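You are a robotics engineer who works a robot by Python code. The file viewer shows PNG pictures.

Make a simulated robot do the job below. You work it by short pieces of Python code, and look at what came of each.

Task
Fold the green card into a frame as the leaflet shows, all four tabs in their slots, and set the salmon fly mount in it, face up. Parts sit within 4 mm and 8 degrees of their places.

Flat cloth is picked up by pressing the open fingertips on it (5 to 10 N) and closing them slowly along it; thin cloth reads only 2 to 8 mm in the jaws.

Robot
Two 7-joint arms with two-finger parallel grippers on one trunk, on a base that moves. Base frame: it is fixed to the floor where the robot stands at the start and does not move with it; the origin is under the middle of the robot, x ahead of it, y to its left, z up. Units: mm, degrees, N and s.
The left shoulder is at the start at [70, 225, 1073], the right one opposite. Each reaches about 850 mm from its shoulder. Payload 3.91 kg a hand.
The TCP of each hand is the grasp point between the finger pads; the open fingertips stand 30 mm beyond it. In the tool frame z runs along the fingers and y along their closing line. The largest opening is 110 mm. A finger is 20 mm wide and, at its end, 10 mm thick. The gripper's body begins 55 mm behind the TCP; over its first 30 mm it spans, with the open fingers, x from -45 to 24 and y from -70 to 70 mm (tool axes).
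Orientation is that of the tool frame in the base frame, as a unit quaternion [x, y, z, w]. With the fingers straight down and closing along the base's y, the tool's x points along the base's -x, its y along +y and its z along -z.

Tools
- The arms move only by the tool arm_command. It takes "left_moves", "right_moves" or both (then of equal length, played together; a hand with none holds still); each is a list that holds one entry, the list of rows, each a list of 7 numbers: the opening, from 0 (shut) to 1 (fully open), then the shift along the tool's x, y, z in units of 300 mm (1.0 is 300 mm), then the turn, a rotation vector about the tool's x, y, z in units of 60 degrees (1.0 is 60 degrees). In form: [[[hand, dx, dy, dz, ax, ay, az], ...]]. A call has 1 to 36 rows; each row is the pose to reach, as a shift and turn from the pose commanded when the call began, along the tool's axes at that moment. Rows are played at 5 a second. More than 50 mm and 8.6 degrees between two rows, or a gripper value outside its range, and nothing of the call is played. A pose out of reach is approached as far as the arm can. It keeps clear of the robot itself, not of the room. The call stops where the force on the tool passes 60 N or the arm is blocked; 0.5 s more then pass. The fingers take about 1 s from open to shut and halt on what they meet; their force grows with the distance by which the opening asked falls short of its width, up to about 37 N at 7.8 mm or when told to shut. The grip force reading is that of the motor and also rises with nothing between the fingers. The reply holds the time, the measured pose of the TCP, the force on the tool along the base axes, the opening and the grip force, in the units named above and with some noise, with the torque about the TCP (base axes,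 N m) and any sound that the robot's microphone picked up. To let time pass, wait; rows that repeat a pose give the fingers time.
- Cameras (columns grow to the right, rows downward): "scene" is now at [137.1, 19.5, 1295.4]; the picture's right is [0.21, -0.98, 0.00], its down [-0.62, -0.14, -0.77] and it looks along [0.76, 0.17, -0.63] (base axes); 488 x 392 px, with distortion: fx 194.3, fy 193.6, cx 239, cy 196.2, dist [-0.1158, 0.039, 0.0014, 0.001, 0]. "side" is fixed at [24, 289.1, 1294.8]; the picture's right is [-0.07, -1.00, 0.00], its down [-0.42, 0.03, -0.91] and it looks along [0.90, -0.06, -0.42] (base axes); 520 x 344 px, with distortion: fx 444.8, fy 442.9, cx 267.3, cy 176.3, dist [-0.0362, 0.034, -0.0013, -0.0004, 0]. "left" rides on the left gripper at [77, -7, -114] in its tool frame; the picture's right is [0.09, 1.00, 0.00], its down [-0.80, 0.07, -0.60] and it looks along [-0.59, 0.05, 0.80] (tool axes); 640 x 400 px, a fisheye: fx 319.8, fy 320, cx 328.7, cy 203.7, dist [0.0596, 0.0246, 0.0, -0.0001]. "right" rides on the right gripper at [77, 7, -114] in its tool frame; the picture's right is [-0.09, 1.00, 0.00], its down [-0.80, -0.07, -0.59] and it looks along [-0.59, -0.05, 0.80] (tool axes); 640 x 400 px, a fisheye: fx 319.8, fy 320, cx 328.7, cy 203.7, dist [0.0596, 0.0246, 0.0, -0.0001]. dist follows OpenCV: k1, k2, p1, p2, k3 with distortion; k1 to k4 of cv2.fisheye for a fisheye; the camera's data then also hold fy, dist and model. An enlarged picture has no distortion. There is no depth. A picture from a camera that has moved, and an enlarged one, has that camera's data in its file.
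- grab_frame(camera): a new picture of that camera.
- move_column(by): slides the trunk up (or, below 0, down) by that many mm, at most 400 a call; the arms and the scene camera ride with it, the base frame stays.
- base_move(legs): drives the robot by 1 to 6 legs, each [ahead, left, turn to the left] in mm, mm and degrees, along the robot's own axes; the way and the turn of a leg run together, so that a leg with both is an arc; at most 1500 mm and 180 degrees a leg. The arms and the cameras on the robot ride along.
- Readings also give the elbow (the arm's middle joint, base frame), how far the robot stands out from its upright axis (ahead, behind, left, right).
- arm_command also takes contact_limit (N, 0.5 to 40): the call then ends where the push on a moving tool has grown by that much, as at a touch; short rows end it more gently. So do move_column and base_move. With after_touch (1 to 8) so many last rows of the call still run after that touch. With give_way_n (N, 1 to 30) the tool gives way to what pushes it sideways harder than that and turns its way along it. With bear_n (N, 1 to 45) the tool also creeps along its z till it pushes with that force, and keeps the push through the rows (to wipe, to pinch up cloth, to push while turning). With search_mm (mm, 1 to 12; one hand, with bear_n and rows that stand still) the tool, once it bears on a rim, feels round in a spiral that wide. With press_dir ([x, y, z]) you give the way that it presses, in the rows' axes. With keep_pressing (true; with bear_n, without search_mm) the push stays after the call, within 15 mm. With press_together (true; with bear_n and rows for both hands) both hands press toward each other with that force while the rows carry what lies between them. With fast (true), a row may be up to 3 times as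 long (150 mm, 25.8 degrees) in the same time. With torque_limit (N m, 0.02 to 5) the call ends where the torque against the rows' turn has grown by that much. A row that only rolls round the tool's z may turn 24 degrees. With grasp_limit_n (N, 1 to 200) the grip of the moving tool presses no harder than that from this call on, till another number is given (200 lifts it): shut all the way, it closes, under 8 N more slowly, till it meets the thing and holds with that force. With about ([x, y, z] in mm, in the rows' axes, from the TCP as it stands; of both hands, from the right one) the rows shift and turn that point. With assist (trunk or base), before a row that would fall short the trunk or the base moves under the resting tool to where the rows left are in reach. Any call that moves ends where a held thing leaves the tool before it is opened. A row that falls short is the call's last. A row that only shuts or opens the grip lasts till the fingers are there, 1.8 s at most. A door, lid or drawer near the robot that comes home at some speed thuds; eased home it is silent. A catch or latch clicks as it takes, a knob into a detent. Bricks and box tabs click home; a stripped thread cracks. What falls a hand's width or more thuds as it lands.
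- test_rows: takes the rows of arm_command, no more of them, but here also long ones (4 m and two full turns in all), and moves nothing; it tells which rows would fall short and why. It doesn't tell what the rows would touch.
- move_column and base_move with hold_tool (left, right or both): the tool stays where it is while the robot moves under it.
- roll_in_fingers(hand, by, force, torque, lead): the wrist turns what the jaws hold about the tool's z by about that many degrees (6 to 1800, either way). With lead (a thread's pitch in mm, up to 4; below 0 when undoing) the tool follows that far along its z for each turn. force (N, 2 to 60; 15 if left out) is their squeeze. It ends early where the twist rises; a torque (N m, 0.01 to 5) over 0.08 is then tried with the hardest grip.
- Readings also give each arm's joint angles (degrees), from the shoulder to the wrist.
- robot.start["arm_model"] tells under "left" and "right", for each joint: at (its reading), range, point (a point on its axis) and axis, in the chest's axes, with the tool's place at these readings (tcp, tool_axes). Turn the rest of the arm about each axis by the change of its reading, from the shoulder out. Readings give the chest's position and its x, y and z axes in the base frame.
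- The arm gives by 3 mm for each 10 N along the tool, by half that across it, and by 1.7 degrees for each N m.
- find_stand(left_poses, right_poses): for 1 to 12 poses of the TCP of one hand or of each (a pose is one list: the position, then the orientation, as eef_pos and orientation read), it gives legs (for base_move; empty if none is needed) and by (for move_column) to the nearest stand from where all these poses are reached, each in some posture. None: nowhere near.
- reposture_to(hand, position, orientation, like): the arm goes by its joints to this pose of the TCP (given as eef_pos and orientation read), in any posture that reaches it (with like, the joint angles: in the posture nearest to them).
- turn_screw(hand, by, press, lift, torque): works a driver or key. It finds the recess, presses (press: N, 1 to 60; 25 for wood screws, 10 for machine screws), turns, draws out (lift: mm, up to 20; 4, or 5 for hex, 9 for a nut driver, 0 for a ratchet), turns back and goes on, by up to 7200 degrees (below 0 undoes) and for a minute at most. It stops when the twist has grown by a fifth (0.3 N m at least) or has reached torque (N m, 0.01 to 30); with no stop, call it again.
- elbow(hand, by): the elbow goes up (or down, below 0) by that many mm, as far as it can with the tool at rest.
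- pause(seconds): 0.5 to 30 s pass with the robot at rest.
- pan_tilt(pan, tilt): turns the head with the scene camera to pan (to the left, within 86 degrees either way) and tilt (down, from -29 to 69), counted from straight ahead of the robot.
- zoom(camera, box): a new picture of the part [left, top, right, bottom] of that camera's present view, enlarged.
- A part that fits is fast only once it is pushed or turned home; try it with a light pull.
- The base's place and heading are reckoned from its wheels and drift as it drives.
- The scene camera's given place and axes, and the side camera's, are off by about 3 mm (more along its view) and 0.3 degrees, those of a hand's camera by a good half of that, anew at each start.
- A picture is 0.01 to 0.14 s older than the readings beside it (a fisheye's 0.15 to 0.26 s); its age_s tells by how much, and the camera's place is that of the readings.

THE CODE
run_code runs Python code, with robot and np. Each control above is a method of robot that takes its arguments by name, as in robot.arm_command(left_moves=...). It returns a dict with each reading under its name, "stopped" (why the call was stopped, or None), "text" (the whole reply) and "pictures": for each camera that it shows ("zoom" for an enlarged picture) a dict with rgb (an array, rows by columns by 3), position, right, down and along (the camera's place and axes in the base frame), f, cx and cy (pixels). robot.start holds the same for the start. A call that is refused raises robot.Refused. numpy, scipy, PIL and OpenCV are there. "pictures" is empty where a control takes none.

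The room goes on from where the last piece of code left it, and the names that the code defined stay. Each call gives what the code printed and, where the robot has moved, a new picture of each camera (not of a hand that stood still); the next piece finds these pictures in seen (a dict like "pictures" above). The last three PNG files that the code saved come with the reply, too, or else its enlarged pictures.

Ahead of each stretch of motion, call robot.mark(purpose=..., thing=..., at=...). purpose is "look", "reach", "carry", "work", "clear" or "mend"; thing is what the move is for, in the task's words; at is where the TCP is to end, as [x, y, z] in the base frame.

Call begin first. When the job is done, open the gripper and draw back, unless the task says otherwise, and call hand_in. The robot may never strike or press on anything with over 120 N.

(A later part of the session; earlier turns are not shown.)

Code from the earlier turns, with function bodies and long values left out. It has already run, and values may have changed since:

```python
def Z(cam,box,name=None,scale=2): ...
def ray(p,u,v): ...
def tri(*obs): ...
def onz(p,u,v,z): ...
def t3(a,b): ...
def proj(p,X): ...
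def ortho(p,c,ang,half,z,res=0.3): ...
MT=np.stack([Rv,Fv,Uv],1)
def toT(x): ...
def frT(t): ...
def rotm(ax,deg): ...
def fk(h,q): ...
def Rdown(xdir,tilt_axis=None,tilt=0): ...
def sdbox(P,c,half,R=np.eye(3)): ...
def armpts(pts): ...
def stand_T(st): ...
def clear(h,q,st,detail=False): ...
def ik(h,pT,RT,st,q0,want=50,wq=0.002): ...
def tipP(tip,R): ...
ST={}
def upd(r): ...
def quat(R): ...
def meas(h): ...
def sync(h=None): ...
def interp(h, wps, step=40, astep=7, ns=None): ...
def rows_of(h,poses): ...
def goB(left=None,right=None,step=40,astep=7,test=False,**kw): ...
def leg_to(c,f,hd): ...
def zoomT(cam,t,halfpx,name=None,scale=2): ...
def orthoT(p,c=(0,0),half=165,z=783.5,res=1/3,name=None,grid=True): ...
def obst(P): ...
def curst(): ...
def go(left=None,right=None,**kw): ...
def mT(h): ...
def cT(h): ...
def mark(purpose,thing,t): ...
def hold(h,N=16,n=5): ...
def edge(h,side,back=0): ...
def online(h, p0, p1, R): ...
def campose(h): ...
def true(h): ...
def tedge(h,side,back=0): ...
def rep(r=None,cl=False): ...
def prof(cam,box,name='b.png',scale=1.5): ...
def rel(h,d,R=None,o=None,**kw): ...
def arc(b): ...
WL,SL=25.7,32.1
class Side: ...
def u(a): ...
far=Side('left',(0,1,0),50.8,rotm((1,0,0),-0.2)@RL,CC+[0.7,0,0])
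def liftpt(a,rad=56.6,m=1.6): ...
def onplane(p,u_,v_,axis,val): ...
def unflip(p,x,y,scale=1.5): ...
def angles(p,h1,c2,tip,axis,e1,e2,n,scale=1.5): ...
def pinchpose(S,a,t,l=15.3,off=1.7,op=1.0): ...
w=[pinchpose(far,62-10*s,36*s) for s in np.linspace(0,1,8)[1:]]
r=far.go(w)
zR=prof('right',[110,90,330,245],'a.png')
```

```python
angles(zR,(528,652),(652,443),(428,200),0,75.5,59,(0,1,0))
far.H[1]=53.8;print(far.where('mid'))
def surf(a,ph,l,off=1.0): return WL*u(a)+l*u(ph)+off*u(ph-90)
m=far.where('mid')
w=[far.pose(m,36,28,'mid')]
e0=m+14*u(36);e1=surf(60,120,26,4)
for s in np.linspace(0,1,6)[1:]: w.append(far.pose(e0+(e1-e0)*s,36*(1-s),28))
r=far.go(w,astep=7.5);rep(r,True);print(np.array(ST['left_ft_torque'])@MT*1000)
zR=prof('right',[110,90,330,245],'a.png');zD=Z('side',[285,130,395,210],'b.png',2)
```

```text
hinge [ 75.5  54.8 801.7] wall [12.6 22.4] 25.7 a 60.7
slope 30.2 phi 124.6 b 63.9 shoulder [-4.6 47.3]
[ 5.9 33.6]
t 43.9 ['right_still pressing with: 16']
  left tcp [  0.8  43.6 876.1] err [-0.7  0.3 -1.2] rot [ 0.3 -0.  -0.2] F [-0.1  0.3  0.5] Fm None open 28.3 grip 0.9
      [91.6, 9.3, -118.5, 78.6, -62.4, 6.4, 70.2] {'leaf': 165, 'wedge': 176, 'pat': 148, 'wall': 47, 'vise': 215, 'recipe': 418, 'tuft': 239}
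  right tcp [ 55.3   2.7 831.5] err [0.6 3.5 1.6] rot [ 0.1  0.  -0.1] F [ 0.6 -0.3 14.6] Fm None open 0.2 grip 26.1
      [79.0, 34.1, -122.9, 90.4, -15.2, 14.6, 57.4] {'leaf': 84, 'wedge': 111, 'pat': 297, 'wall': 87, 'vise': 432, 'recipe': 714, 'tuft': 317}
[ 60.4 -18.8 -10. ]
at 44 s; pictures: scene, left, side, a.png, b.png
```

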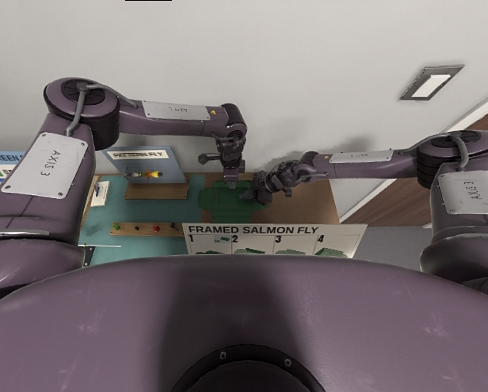

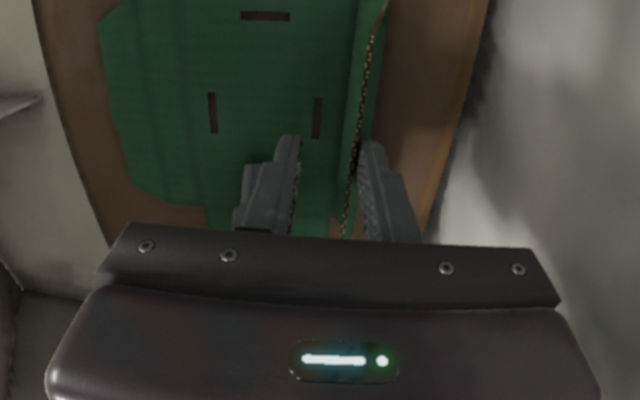

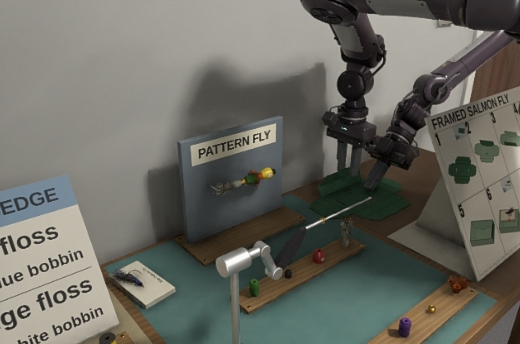

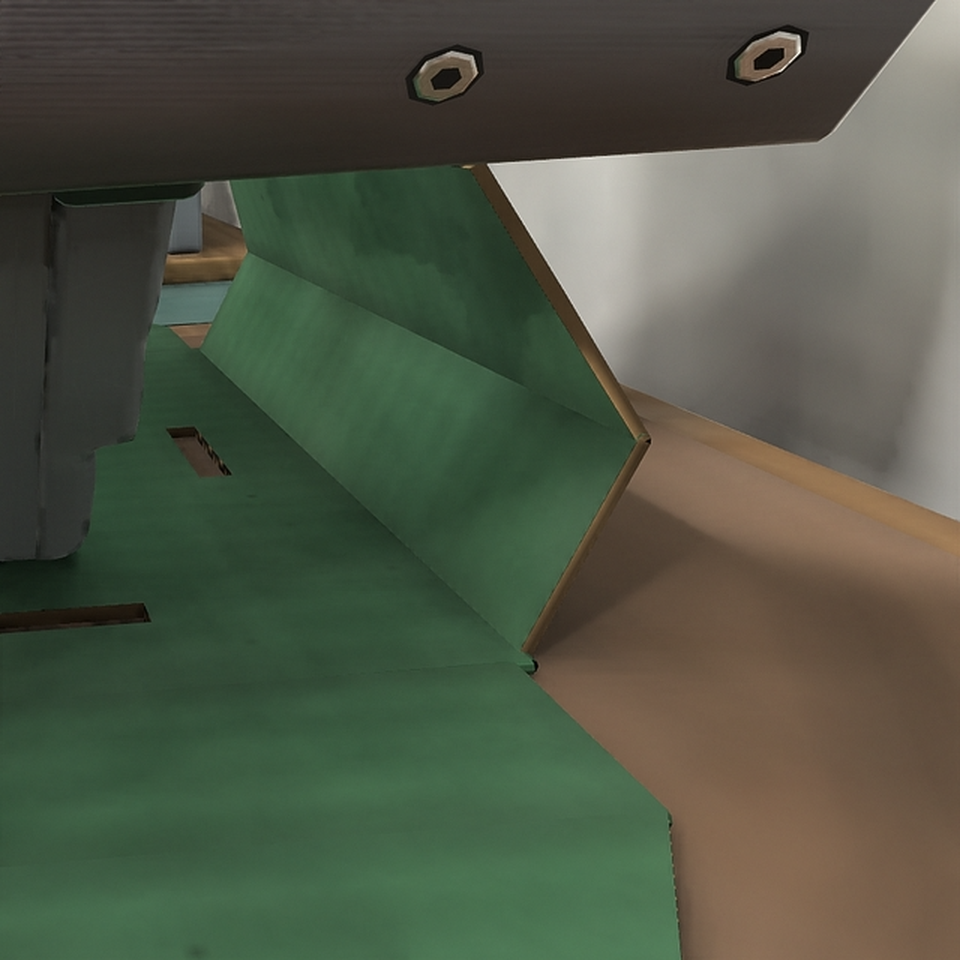

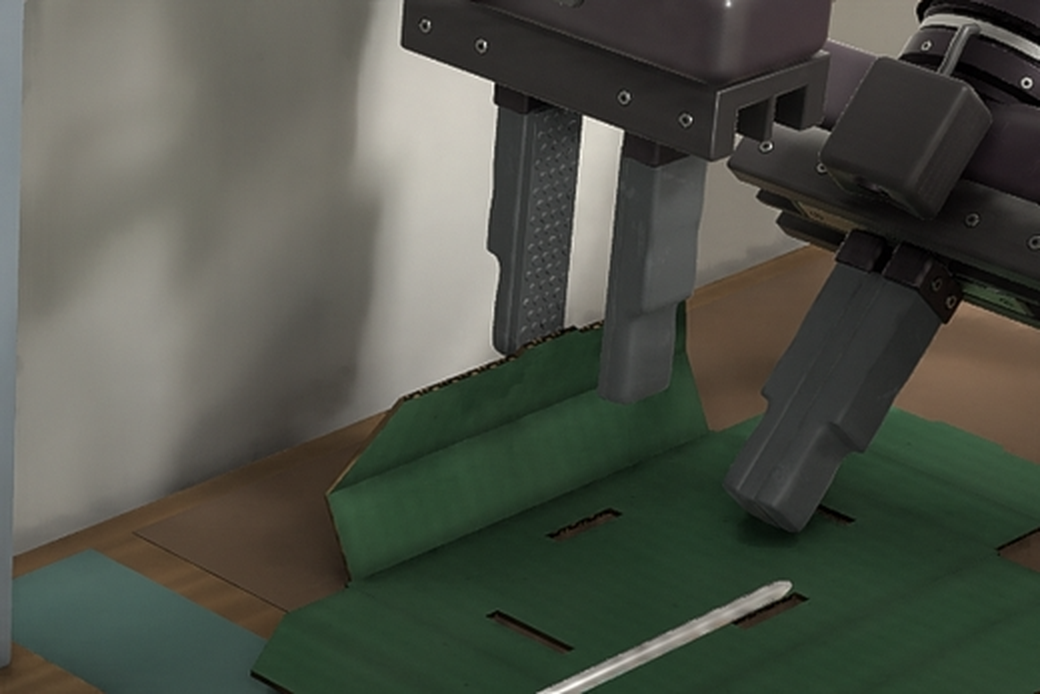

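```python
angles(zR,(528,652),(646,440),(480,166),0,75.5,59,(0,1,0))
e=far.where();print(e,e-WL*u(62),np.linalg.norm(e-WL*u(62)))
w=[far.pose(surf(a,ph,25.5,0.3),0,28) for a,ph in ((62,118),(62,127),(63,137),(65,147),(68,156),(72,165),(76,173),(80,180))]
mark('work','green card, far long side',w[-1][0])
r=far.go(w);rep(r)
zR=prof('right',[110,90,330,245],'a.png');zD=Z('side',[285,130,395,210],'b.png',2)
```

```text
hinge [ 75.5  54.9 801.6] wall [12.  22.7] 25.7 a 62.2
slope 30.0 phi 110.5 b 48.3 shoulder [ 1.5 50.8]
[ 3.3 46.8] [-8.8 24.1] 25.622582521115643
t 46.0 ['right_still pressing with: 16']
  left tcp [  0.1  17.8 856.3] err [-1.4 -1.1  0.2] rot [ 0.4  0.1 -0.1] F [ 0.2 -0.9  6. ] Fm None open 28.2 grip 0.1
  right tcp [ 54.3   2.7 830.8] err [-0.5  3.5  0.9] rot [ 0.3  0.1 -0.1] F [ 1.4 -0.3 17. ] Fm None open 0.2 grip 25.9
at 46 s; pictures: scene, left, side, a.png, b.png
```

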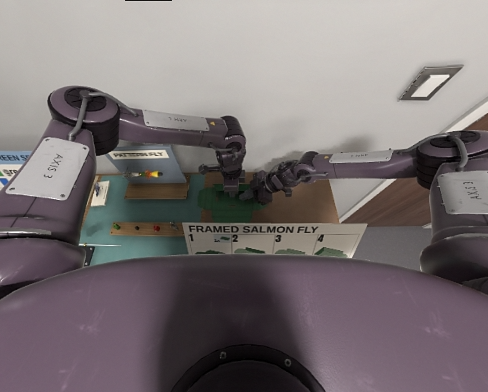

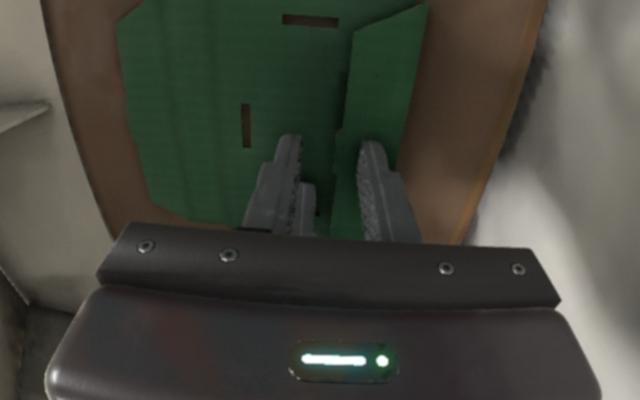

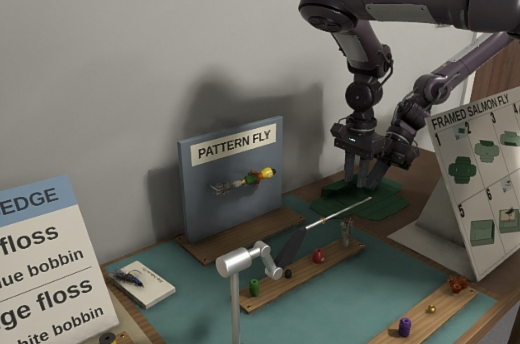

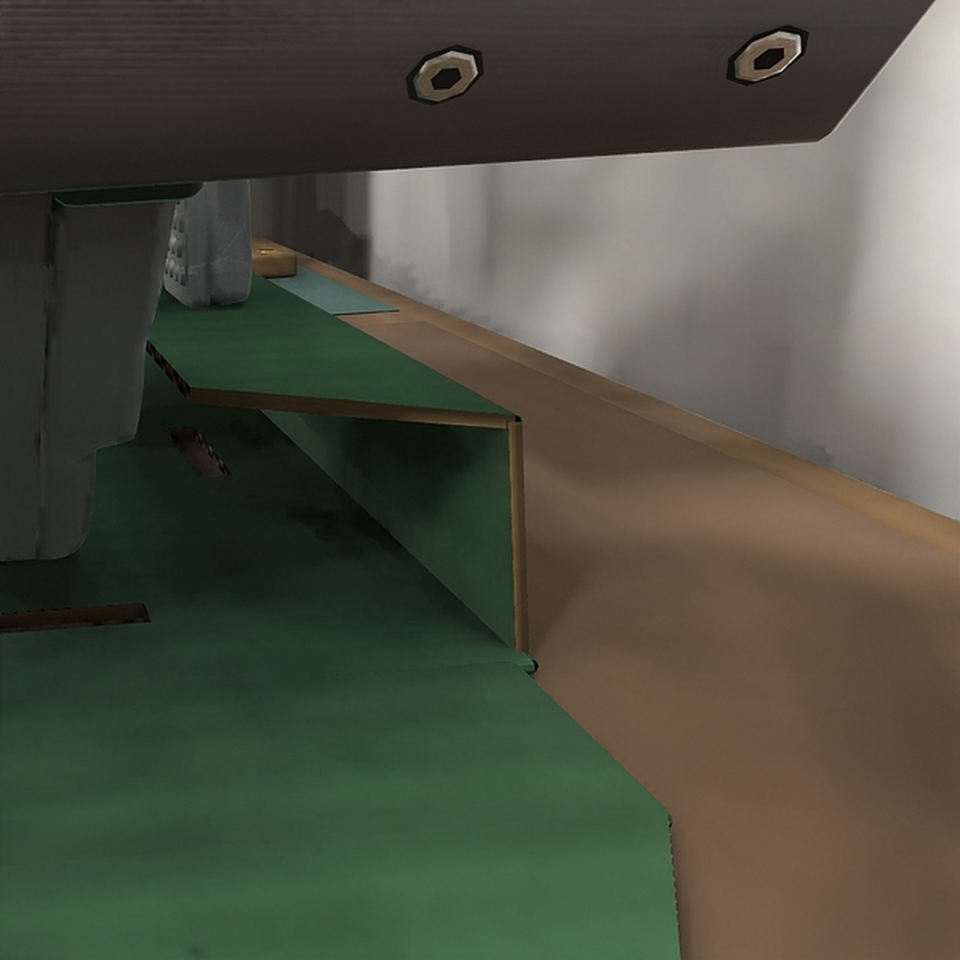

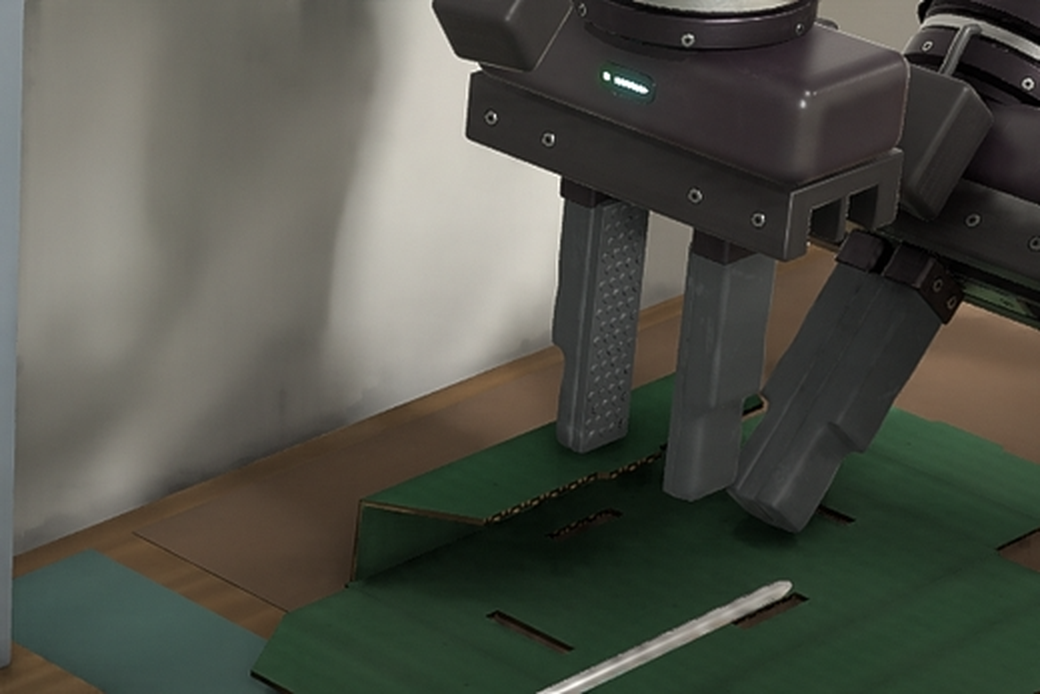

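```python
angles(zR,(521,652),(516,420),(190,396),0,75.5,59,(0,1,0))
w=[far.pose(p,0,28) for p in ((-20,33),(-17,40),(-12,45),(-2,46),(9,45))]
mark('work','green card, far long side',w[-1][0])
r=far.go(w);rep(r);print(far.where('inner'))
zR=prof('right',[110,90,330,245],'a.png');zD=Z('side',[285,130,395,210],'b.png',2)
```

```text
hinge [ 75.5  53.6 801.7] wall [-1.3 25.6] 25.6 a 92.8
slope 30.0 phi 179.2 b 86.4 shoulder [-31.3  26. ]
t 47.6 ['right_still pressing with: 16']
  left tcp [  0.8  47.9 875.5] err [-0.7 -1.   0. ] rot [ 0.3  0.1 -0.3] F [0.7 0.6 0. ] Fm None open 28.2 grip 0.3
  right tcp [ 54.2   2.8 830.8] err [-0.5  3.6  0.9] rot [ 0.2  0.  -0.1] F [ 1.  -0.3 14.5] Fm None open 0.2 grip 26.6
[-19.   45.1]
at 48 s; pictures: scene, left, side, a.png, b.png
```

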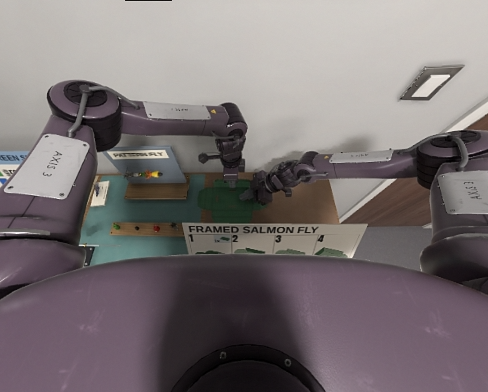

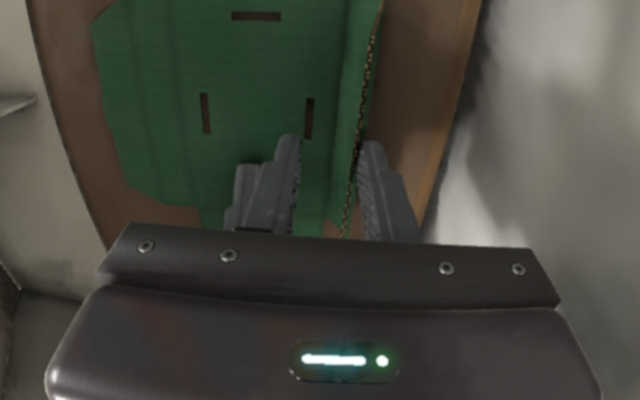

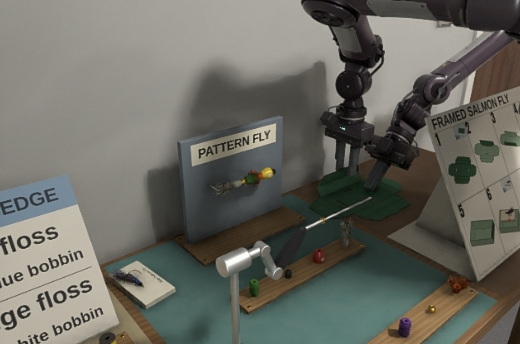

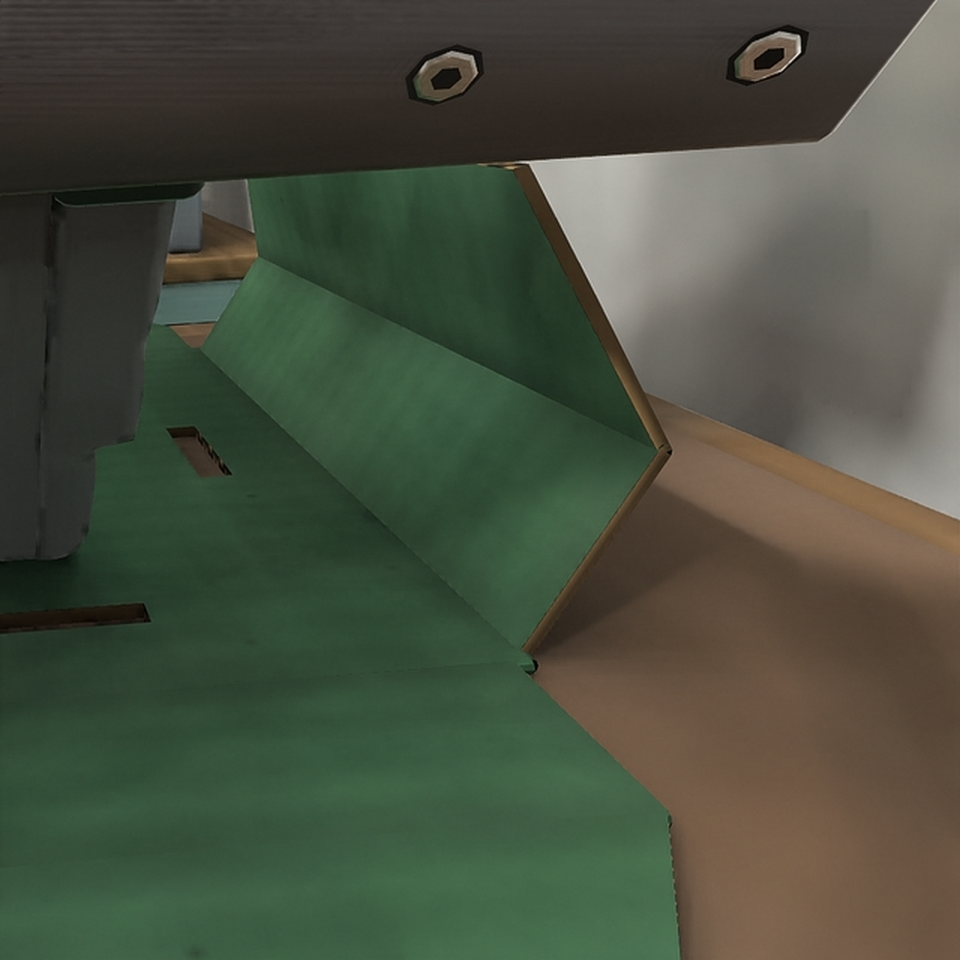

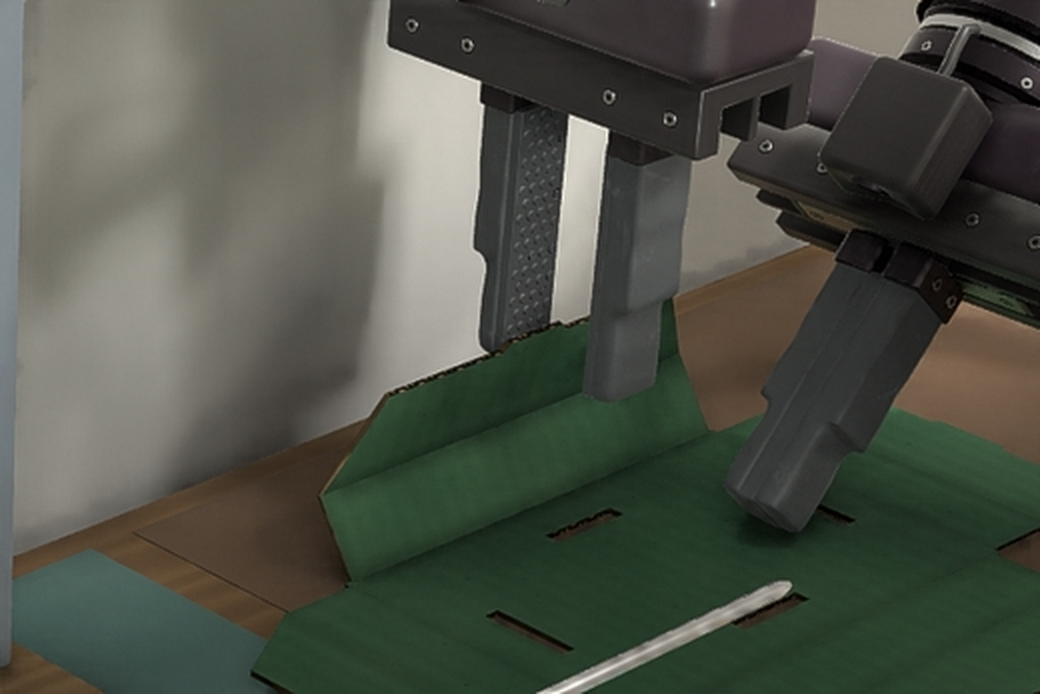

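```python
angles(zR,(528,652),(667,450),(521,166),0,75.5,59,(0,1,0))
KS=48.;MF=38.;KC=4.0
def U(a): return np.stack([np.cos(a),np.sin(a)],-1)
def fingers(c,t,op):
    # c: point midway between the tips; t: tilt inward. returns per finger (corner_in, corner_out, y, up)
    y=u(t);up=u(t+90);c=np.array(c,float)
    return [(c-(op/2+10)*y,c-op/2*y,y,up),(c+op/2*y,c+(op/2+10)*y,y,up)]
def contacts(a,b,F):
    C=WL*U(a);d=U(a+b);T=C+(SL-1)*d;out=[]
    for fi,(p0,p1,y,up) in enumerate(F):
        for ci,p in enumerate((p0,p1)):
            l=np.clip(((p-C)*d).sum(-1),0,SL-1);q=C+l[...,None]*d;v=p-q;n=np.stack([d[...,1],-d[...,0]],-1)
            sd=(v*n).sum(-1);ins=(l>0)&(l<SL-1)&(sd>-4)
            out.append((np.where(ins,1-sd,-9),l,('edge',fi,ci)))
        for nm,P in (('tip',T),('apex',C)):
            x=((P-p0)*y).sum(-1);z=((P-p0)*up).sum(-1);dx=np.abs(x-5)-5;dz=-z
            sd=np.hypot(np.maximum(dx,0),np.maximum(dz,0))+np.minimum(np.maximum(dx,dz),0)
            out.append((1-sd,np.where(dx>dz,z,x),(nm,fi)))
    fl=np.where((T[...,0]>-19.7)&(T[...,0]<-15),-1.2,1.0)
    out.append((fl+1-T[...,1],T[...,0],('base',)))
    return out
def sim(path,ab,mu,every=1,ds=0.4,verbose=True):
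    a,b=np.radians(ab);Fp=fingers(*path[0]);log=[]
    for i in range(1,len(path)):
        c0,t0,o0=path[i-1];c1,t1,o1=path[i];c0=np.array(c0,float);c1=np.array(c1,float)
        n=int(max(np.linalg.norm(c1-c0),abs(o1-o0)/2,abs(t1-t0)/4)/ds)+1
        for k in range(1,n+1):
            s=k/n;F=fingers(c0+(c1-c0)*s,t0+(t1-t0)*s,o0+(o1-o0)*s)
            prev=contacts(np.array(a),np.array(b),Fp);ca,cb=a,b
            for span in (0.12,0.02,0.004):
                g=np.linspace(-span,span,25);A,B=np.meshgrid(ca+g,cb+g)
                E=KS/2*(A**2+B**2)+MF*(np.abs(A-a)+np.abs(B-b))
                for (pen,l,nm),(pp,lp,_) in zip(contacts(A,B,F),prev):
                    E=E+KC/2*np.maximum(pen,0)**2
                    if pp>0: E=E+mu*KC*pp*np.minimum(np.abs(l-lp),3)
                j=np.argmin(E);ca,cb=A.flat[j],B.flat[j]
            a,b=ca,cb;Fp=F
        cs=[(nm,round(float(KC*p),1),round(float(l),1)) for p,l,nm in contacts(np.array(a),np.array(b),F) if p>0]
        log.append((np.degrees(a),np.degrees(b)))
        if verbose and (i%every==0 or i==len(path)-1): print('  ',i,c1,o1,'a %.0f b %.0f'%log[-1],'tip',WL*U(a)+SL*U(a+b),cs)
    return log
path=[(np.array([3.3,46.3])-[14,0],0,28)]+[(surf(a,ph,25.5,0.3)-[14,0],0,28) for a,ph in ((62,118),(62,127),(63,137),(65,147),(68,156),(72,165),(76,173),(80,180))]+[(np.array(p)-[14,0],0,28) for p in ((-20,33),(-17,40),(-12,45),(-2,46),(9,45))]
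for mu in (0.2,0.35,0.5,0.8):
    print(mu);sim(path,(62,48),mu,every=4)
```

```text
hinge [ 75.5  54.5 801.6] wall [14.1 21.3] 25.6 a 56.4
slope 29.8 phi 105.5 b 49.0 shoulder [ 6.2 50. ]
0.2
   4 [-24.4  37.4] 28 a 77 b 45 tip [-11.4  52.2] [(('tip', 1), 1.9, 13.9)]
   8 [-35.   25.6] 28 a 45 b 39 tip [21.3 50.2] []
   12 [-16.  46.] 28 a 45 b 39 tip [21.3 50.2] []
   13 [-5. 45.] 28 a 43 b 39 tip [23.7 49.1] []
0.35
   4 [-24.4  37.4] 28 a 78 b 44 tip [-11.4  52.4] [(('tip', 1), 1.9, 14.1)]
   8 [-35.   25.6] 28 a 45 b 38 tip [21.8 50.2] []
   12 [-16.  46.] 28 a 45 b 38 tip [21.8 50.2] []
   13 [-5. 45.] 28 a 43 b 38 tip [23.7 49.3] []
0.5
   4 [-24.4  37.4] 28 a 78 b 44 tip [-11.4  52.5] [(('tip', 1), 1.8, 14.2)]
   8 [-35.   25.6] 28 a 90 b 44 tip [-22.3  48.8] [(('tip', 1), 1.9, 22.5)]
   12 [-16.  46.] 28 a 45 b 38 tip [22.  50.1] []
   13 [-5. 45.] 28 a 43 b 38 tip [23.8 49.3] []
0.8
   4 [-24.4  37.4] 28 a 70 b 59 tip [-11.6  49.2] [(('tip', 1), 1.7, 11.0)]
   8 [-35.   25.6] 28 a 80 b 67 tip [-22.4  42.7] [(('tip', 1), 1.8, 16.6)]
   12 [-16.  46.] 28 a 45 b 45 tip [17.6 50.4] []
   13 [-5. 45.] 28 a 40 b 42 tip [23.5 48.5] []
at 48 s; pictures: none, as the robot has not moved
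```

```python
ACT={}
def contacts(a,b,F):
    C=WL*U(a);d=U(a+b);T=C+(SL-1)*d;out=[];single=np.ndim(a)==0
    for fi,(p0,p1,y,up) in enumerate(F):
        for ci,p in enumerate((p0,p1)):
            l=((p-C)*d).sum(-1);n=np.stack([d[...,1],-d[...,0]],-1);sd=((p-C)*n).sum(-1)
            if single: ACT[fi,ci]=bool((l>0)&(l<SL-1)&(sd>-4))
            out.append((1-sd if ACT[fi,ci] else sd*0-9,l,('edge',fi,ci)))
        for nm,P in (('tip',T),('apex',C)):
            x=((P-p0)*y).sum(-1);z=((P-p0)*up).sum(-1);dx=np.abs(x-5)-5;dz=-z
            sd=np.hypot(np.maximum(dx,0),np.maximum(dz,0))+np.minimum(np.maximum(dx,dz),0)
            out.append((1-sd,np.where(dx>dz,z,x),(nm,fi)))
    p=F[1][0];dw=U(a);l=(p*dw).sum(-1);sd=p[0]*dw[...,1]-p[1]*dw[...,0]
    if single: ACT['w']=bool((l>0)&(l<WL)&(sd>-4));ACT['s']=bool((T[0]>-19.7)&(T[0]<-15))
    out.append((1-sd if ACT['w'] else sd*0-9,l,('wall',)))
    out.append(((-1.2 if ACT['s'] else 1.0)+1-T[...,1],T[...,0],('base',)))
    return out
for mu in (0.2,0.35,0.5,0.8):
    print(mu);sim(path,(62,48),mu,every=4)
```

```text
0.2
   4 [-24.4  37.4] 28 a 87 b 48 tip [-21.4  48.3] [(('edge', 1, 0), 3.7, 16.6)]
   8 [-35.   25.6] 28 a 116 b 48 tip [-42.   32.2] [(('edge', 1, 0), 5.7, 10.2)]
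   12 [-16.  46.] 28 a 70 b 48 tip [-6.5 52.5] [(('edge', 1, 0), 0.5, 24.3)]
   13 [-5. 45.] 28 a 57 b 48 tip [ 6.1 52.5] [(('edge', 1, 0), 0.2, 24.1)]
0.35
   4 [-24.4  37.4] 28 a 87 b 48 tip [-21.3  48.4] [(('edge', 1, 0), 4.1, 16.6)]
   8 [-35.   25.6] 28 a 115 b 48 tip [-41.8  32.4] [(('edge', 1, 0), 6.4, 10.3)]
   12 [-16.  46.] 28 a 70 b 48 tip [-6.5 52.5] [(('edge', 1, 0), 0.4, 24.3)]
   13 [-5. 45.] 28 a 57 b 48 tip [ 6.1 52.5] [(('edge', 1, 0), 0.2, 24.1)]
0.5
   4 [-24.4  37.4] 28 a 86 b 50 tip [-21.   48.1] [(('edge', 1, 0), 4.6, 17.0)]
   8 [-35.   25.6] 28 a 103 b 73 tip [-37.8  27. ] [(('edge', 1, 0), 5.5, 15.3), (('edge', 1, 1), 3.0, 5.3)]
   12 [-16.  46.] 28 a 62 b 61 tip [-5.4 49.7] [(('edge', 1, 0), 0.5, 27.1)]
   13 [-5. 45.] 28 a 54 b 52 tip [ 6.1 51.6] [(('edge', 1, 0), 0.2, 25.0)]
0.8
   4 [-24.4  37.4] 28 a 66 b 80 tip [-16.2  41.4] [(('edge', 1, 0), 4.2, 25.0)]
   8 [-35.   25.6] 28 a 81 b 99 tip [-28.1  25.3] [(('edge', 1, 0), 3.0, 25.0), (('edge', 1, 1), 3.0, 15.0)]
   12 [-16.  46.] 28 a 63 b 59 tip [-5.6 50. ] [(('edge', 1, 0), 0.4, 26.8)]
   13 [-5. 45.] 28 a 53 b 54 tip [ 6.1 51.2] [(('edge', 1, 0), 0.3, 25.3)]
at 48 s; pictures: none, as the robot has not moved
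```

```python
def stroke_pts(spec):
    out=[]
    for a,b,l in spec:
        ph=a+b
        out.append(surf(a,ph,l,0.3) if ph<=180 else surf(a,ph,l,-0.3)-[10,0])
    return out
spec1=[(56,48,28.5),(64,50,29),(73,53,29),(81,60,29),(86,71,29),(88,83,29),(88,92,29)]
spec2=[(89,104,19),(90,116,19.5),(92,127,21),(93,136,23),(92,144,24.5),(90,150,25.5)]
pts=[np.array([9,45.])]+stroke_pts(spec1+spec2);print(np.array(pts).T)
KC=8
for mu,err in ((0.58,(0,0)),(0.45,(0,0)),(0.8,(0,0)),(0.58,(1.5,0)),(0.58,(-1.5,1))):
    print(mu,err);sim([(p-[14,0]+(np.array(err) if i else 0),0,28) for i,p in enumerate(pts)],(56.4,49),mu,every=1 if err==(0,0) and mu==0.58 else 7)
```

```text
[[  9.    7.8  -0.3  -9.3 -18.3 -24.8 -27.7 -28.1 -28.  -27.4 -27.  -26.2 -24.3 -22.5]
 [ 45.   49.   49.7  48.2  43.9  37.2  30.5  26.   21.1  16.9  12.2   8.1   5.2   3.5]]
0.58 (0, 0)
   1 [-6.2 49. ] 28 a 56 b 49 tip [ 6.  52.3] [(('edge', 1, 0), 1.3, 28.5)]
   2 [-14.3  49.7] 28 a 65 b 49 tip [-2.4 52.6] [(('edge', 1, 0), 1.6, 28.6)]
   3 [-23.3  48.2] 28 a 75 b 50 tip [-12.1  50.9] [(('edge', 1, 0), 2.4, 28.2)]
   4 [-32.3  43.9] 28 a 83 b 57 tip [-21.7  45.9] [(('edge', 1, 0), 3.1, 28.2)]
   5 [-38.8  37.2] 28 a 88 b 69 tip [-28.7  38.3] [(('edge', 1, 0), 3.4, 28.1)]
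   6 [-41.7  30.5] 28 a 90 b 81 tip [-31.7  30.6] [(('edge', 1, 0), 3.7, 28.1)]
   7 [-42.1  26. ] 28 a 90 b 91 tip [-32.2  25.2] [(('edge', 1, 0), 1.9, 28.0), (('edge', 1, 1), 3.3, 18.0)]
   8 [-42.   21.1] 28 a 91 b 104 tip [-31.6  17.3] [(('edge', 1, 1), 7.0, 18.0)]
   9 [-41.4  16.9] 28 a 94 b 116 tip [-29.6  10. ] [(('edge', 1, 1), 7.4, 18.1)]
   10 [-41.   12.2] 28 a 99 b 126 tip [-26.6   2.4] [(('edge', 1, 1), 7.8, 18.4)]
   11 [-40.2   8.1] 28 a 99 b 132 tip [-24.2   0.3] [(('edge', 1, 1), 19.0, 21.0), (('base',), 7.5, -23.6)]
   12 [-38.3   5.2] 28 a 99 b 136 tip [-22.4  -0.9] [(('edge', 1, 1), 32.5, 22.5), (('base',), 16.4, -21.8)]
   13 [-36.5   3.5] 28 a 92 b 148 tip [-17.1  -2. ] [(('edge', 1, 1), 17.9, 25.0), (('base',), 7.5, -16.6)]
0.45 (0, 0)
   7 [-42.1  26. ] 28 a 91 b 89 tip [-32.8  25.2] [(('edge', 1, 0), 2.0, 27.4), (('edge', 1, 1), 3.3, 17.4)]
   13 [-36.5   3.5] 28 a 88 b 150 tip [-16.   -1.5] [(('edge', 1, 1), 10.6, 26.0), (('base',), 4.0, -15.5)]
0.8 (0, 0)
   7 [-42.1  26. ] 28 a 89 b 92 tip [-31.8  25.2] [(('edge', 1, 0), 1.9, 28.4), (('edge', 1, 1), 3.2, 18.4)]
   13 [-36.5   3.5] 28 a 95 b 133 tip [-23.6   1.7] [(('edge', 1, 0), 5.0, 30.1)]
0.58 (1.5, 0)
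   7 [-40.6  26. ] 28 a 87 b 93 tip [-31.   25.2] [(('edge', 1, 0), 2.1, 27.7), (('edge', 1, 1), 3.3, 17.7)]
   13 [-35.    3.5] 28 a 87 b 152 tip [-15.2  -1.9] [(('edge', 1, 1), 15.2, 25.3), (('base',), 24.4, -14.7)]
0.58 (-1.5, 1)
   7 [-43.6  27. ] 28 a 91 b 88 tip [-32.4  26.4] [(('edge', 1, 0), 3.0, 29.3), (('edge', 1, 1), 1.2, 19.3)]
   13 [-38.    4.5] 28 a 98 b 137 tip [-21.8  -1.1] [(('edge', 1, 1), 34.5, 23.1), (('base',), 17.9, -21.2)]
at 48 s; pictures: none, as the robot has not moved
```

```python
spec1=[(56,48,30.3),(64,49,30.3),(73,51,30.3),(82,56,30.3),(88,67,30.3),(90,80,30.3),(90,90,30.3)]
spec2=[(90,103,20.3),(90,116,20.3),(90,128,20.3)];spec3=[(90,137,20.3),(90.5,144,20.3),(91,150,20.3)]
pts=[np.array([9,45.])]+stroke_pts(spec1+spec2+spec3)
for mu in (0.58,0.45): sim([(p-[14,0],0,28) for p in pts],(56.4,49),mu,every=5)
w=[far.pose(p,0,28) for p in stroke_pts(spec1+spec2)]
mark('work','green card, far long side',w[-1][0])
r=far.go(w);rep(r)
zR=prof('right',[170,90,330,215],'a.png');zD=Z('side',[300,150,386,207],'b.png',2);zL=Z('left',[270,0,470,220],'c.png',1.5)
```

```text
5 [-40.4  38.8] 28 a 89 b 66 tip [-28.9  39.2] [(('edge', 1, 0), 3.2, 29.7)]
   10 [-39.8  13. ] 28 a 92 b 129 tip [-25.3   4.7] [(('edge', 1, 1), 7.5, 19.5)]
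   13 [-34.    7.8] 28 a 88 b 150 tip [-16.3  -1.3] [(('edge', 1, 1), 10.8, 21.1), (('base',), 1.9, -15.8)]
   5 [-40.4  38.8] 28 a 90 b 64 tip [-29.2  39.4] [(('edge', 1, 0), 3.2, 29.3)]
   10 [-39.8  13. ] 28 a 93 b 128 tip [-25.4   4.4] [(('edge', 1, 1), 7.5, 19.3)]
   13 [-34.    7.8] 28 a 86 b 150 tip [-16.   -1.1] [(('edge', 1, 1), 8.1, 21.4), (('base',), 0.3, -15.4)]
t 50.1 ['right_still pressing with: 16']
  left tcp [  0.6  13.4 842.6] err [-0.9 -0.7 -0.8] rot [ 0.5  0.1 -0.1] F [-2.   0.5  4.2] Fm None open 28.1 grip 0.1
  right tcp [ 54.2   2.7 830.8] err [-0.5  3.5  0.9] rot [ 0.2  0.1 -0.1] F [ 1.2 -1.  17.1] Fm None open 0.2 grip 25.7
at 50 s; pictures: scene, left, side, a.png, b.png, c.png
```

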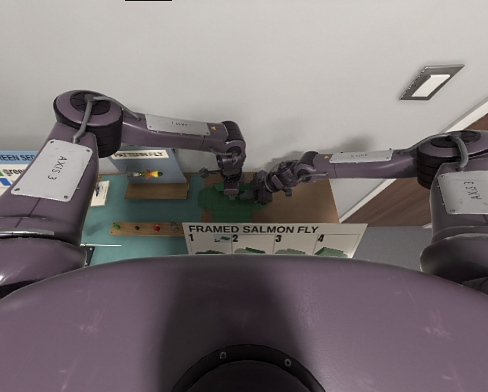

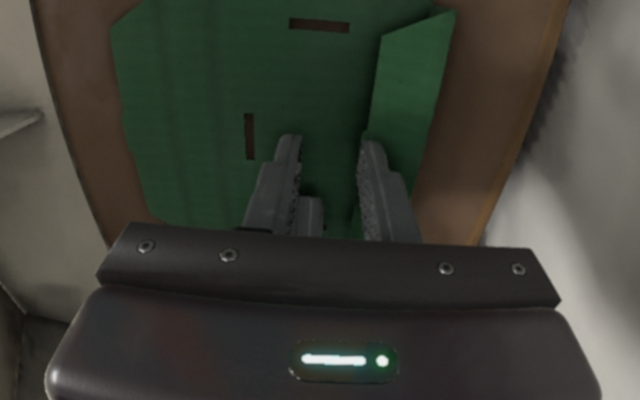

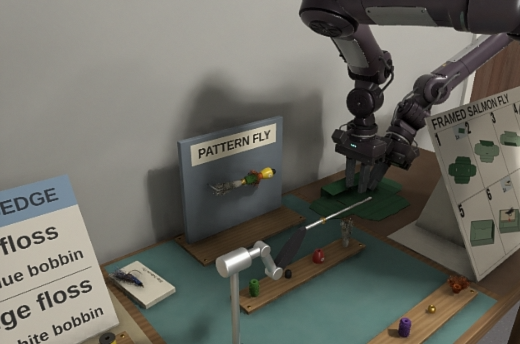

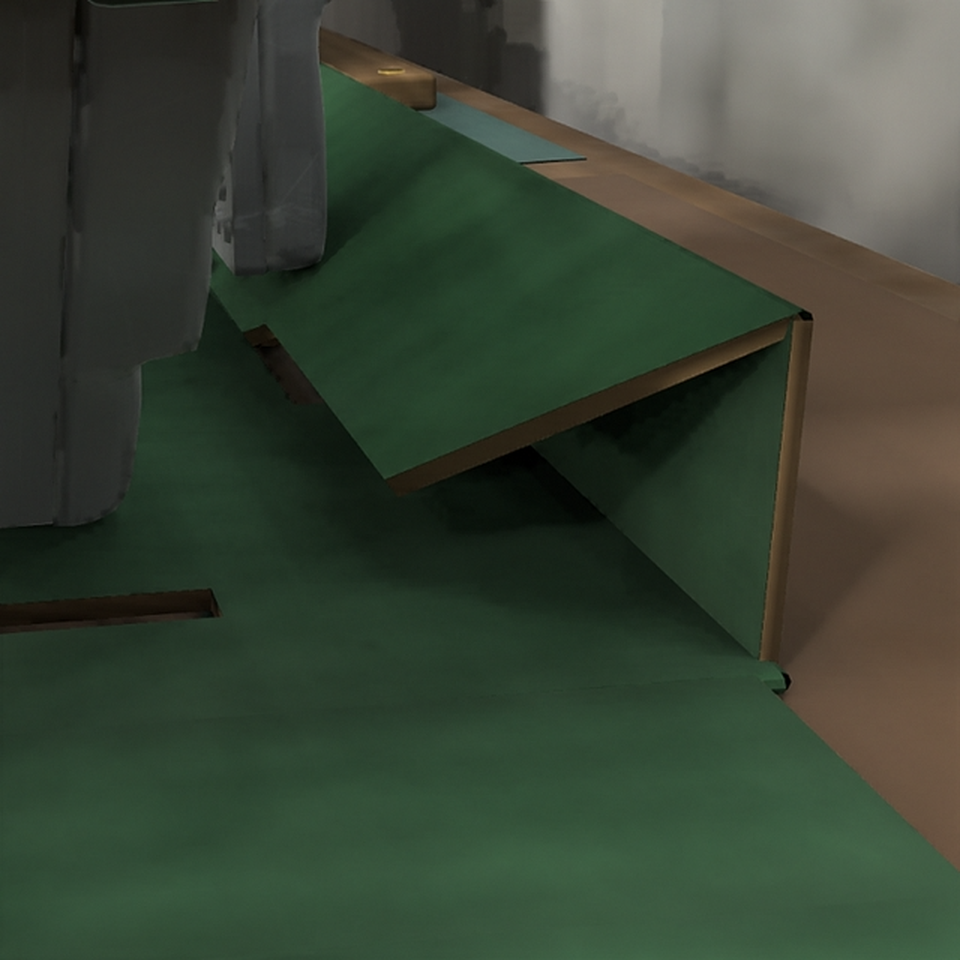

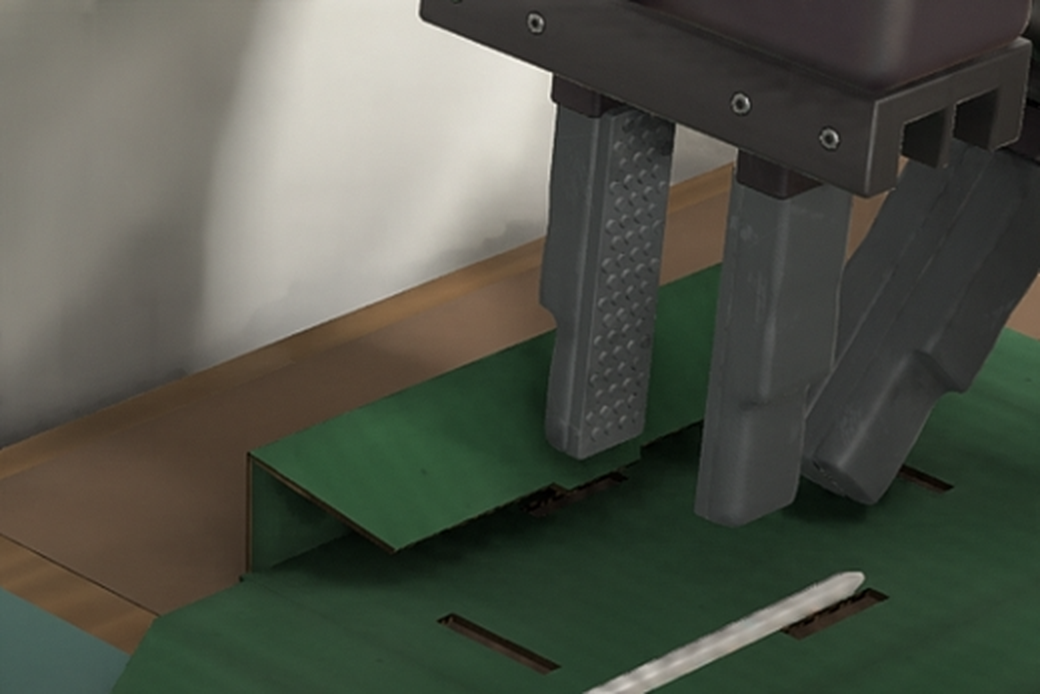

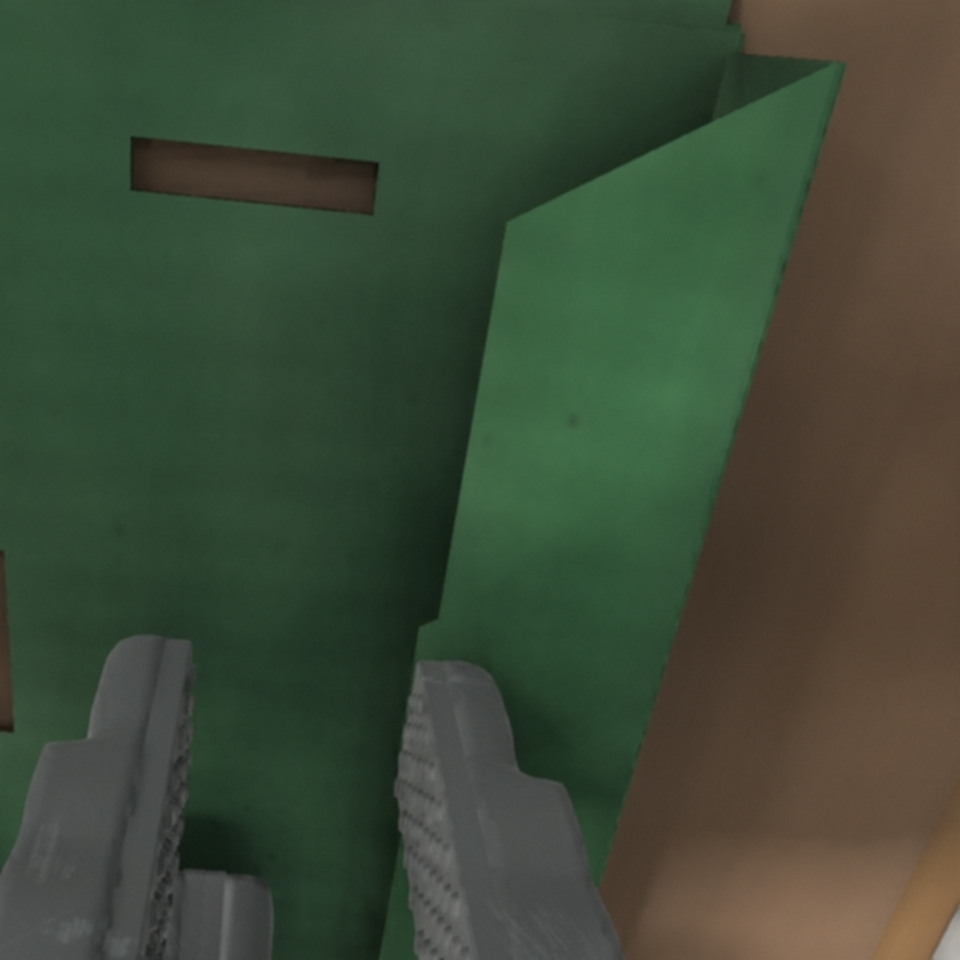

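```python
angles(zR,(770,668),(803,320),(394,487),0,75.5,59,(0,1,0))
```

```text
hinge [ 75.5  54.  801.1] wall [ 1.6 26. ] 26.0 a 86.5
slope 29.5 phi 214.4 b 127.9 shoulder [-22.7   9.3]
at 50 s; pictures: none, as the robot has not moved
```

```python
w=[far.pose(surf(a,ph,21.5,-0.7),0,28,'back') for a,ph in ((88.5,223),(89,229),(89.5,234),(90.5,239))]
mark('work','green card, far tab',w[-1][0])
r=far.go(w);rep(r)
zR=prof('right',[170,90,330,215],'a.png');zD=Z('side',[300,150,386,207],'b.png',2)
```

```text
t 51.0 ['right_still pressing with: 16']
  left tcp [ -0.4  16.6 839.3] err [-1.9 -2.6  2. ] rot [ 0.5  0.  -0.2] F [0.3 0.2 4.2] Fm None open 28.1 grip 0.1
  right tcp [ 54.2   2.8 830.7] err [-0.5  3.5  0.8] rot [ 0.2  0.1 -0.1] F [ 1.5 -0.2 16.4] Fm None open 0.2 grip 26.3
at 51 s; pictures: scene, left, side, a.png, b.png
```

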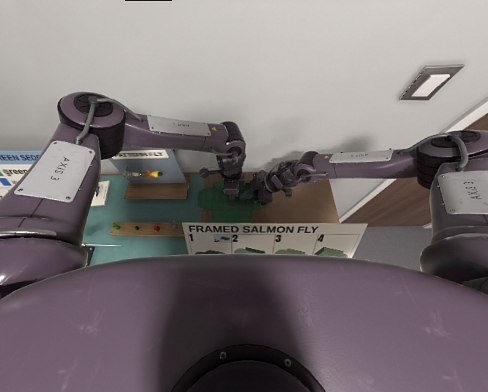

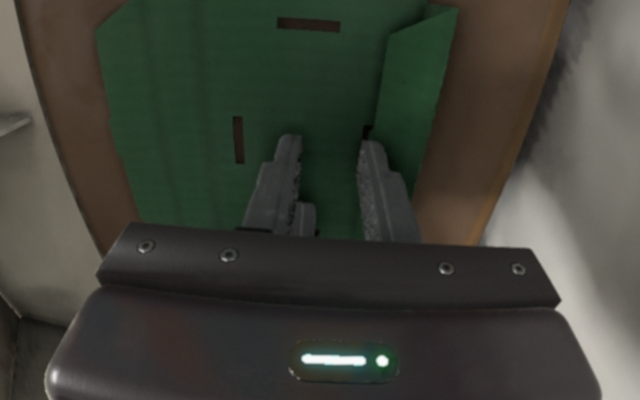

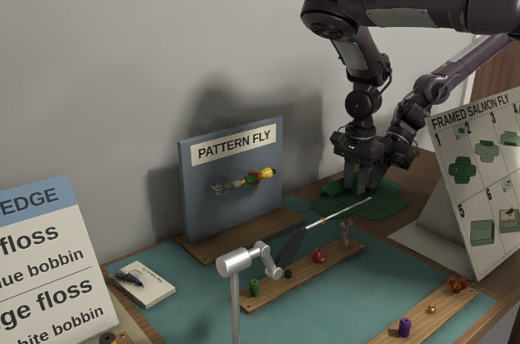

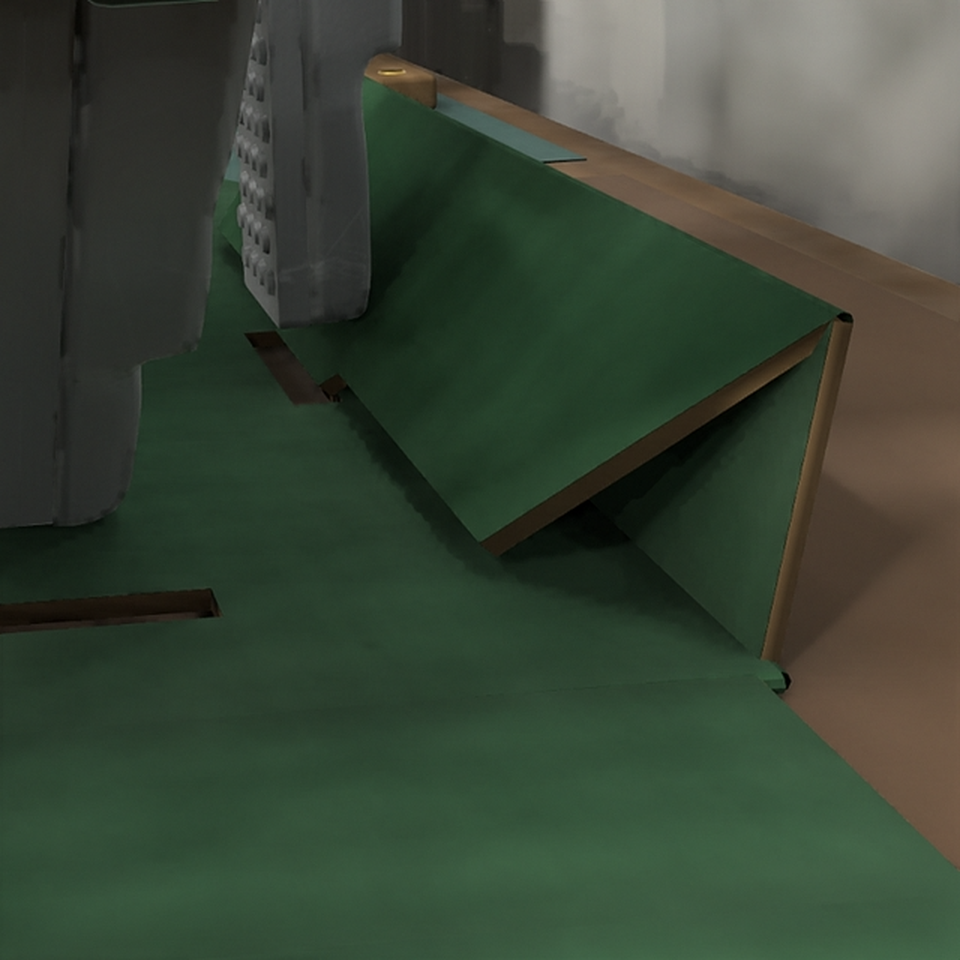

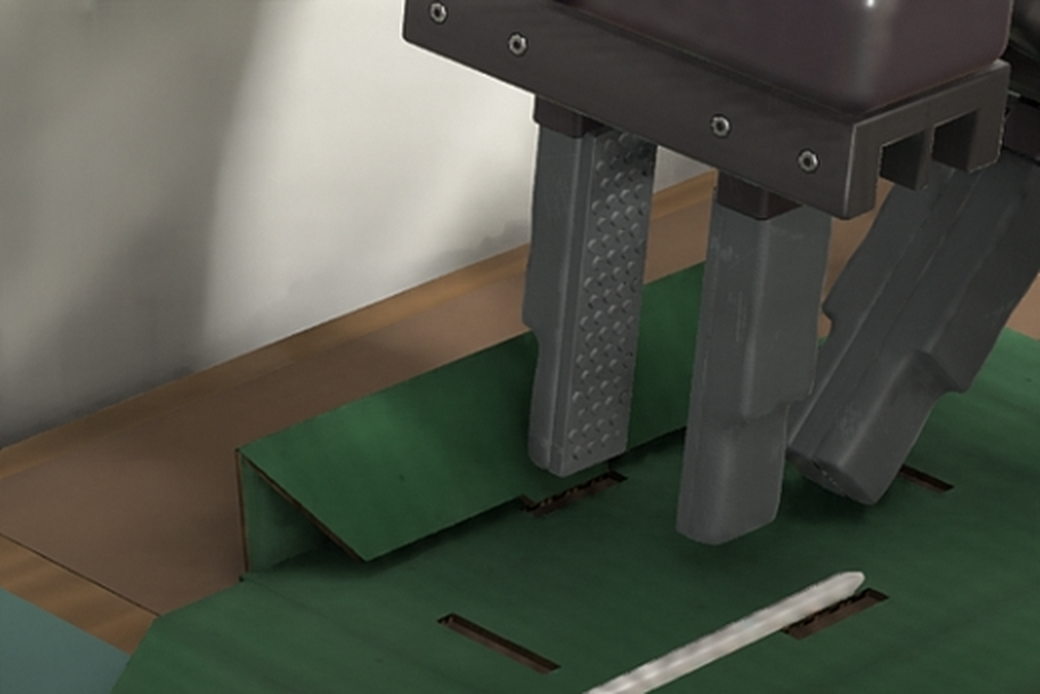

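```python
angles(zR,(770,668),(843,322),(488,548),0,75.5,59,(0,1,0))
d=surf(90,237.5,22.5,-0.5)-surf(80.3,228.5,22.5,-0.5);print(d)
e=far.where('back')
w=[far.pose(e+d*s,0,28,'back') for s in (0.55,1.1)]
r=far.go(w);rep(r);print(far.where('back'))
zR=prof('right',[170,90,330,215],'a.png');zD=Z('side',[300,150,386,207],'b.png',2)
```

```text
hinge [ 75.5  54.  801. ] wall [ 4.5 25.6] 26.0 a 80.1
slope 29.5 phi 228.5 b 148.4 shoulder [-15.1   3.5]
[-1.5 -1.7]
t 52.0 ['right_still pressing with: 16']
  left tcp [  1.4  17.3 836.1] err [-0.1 -0.3  0.6] rot [ 0.5  0.1 -0.2] F [-0.2 -0.5  4.4] Fm None open 27.8 grip 0.1
  right tcp [ 54.2   2.8 830.8] err [-0.5  3.6  0.9] rot [ 0.2  0.1 -0.1] F [ 1.3 -0.7 16.3] Fm None open 0.2 grip 26.4
[-12.3   5. ]
at 52 s; pictures: scene, side, a.png, b.png
```

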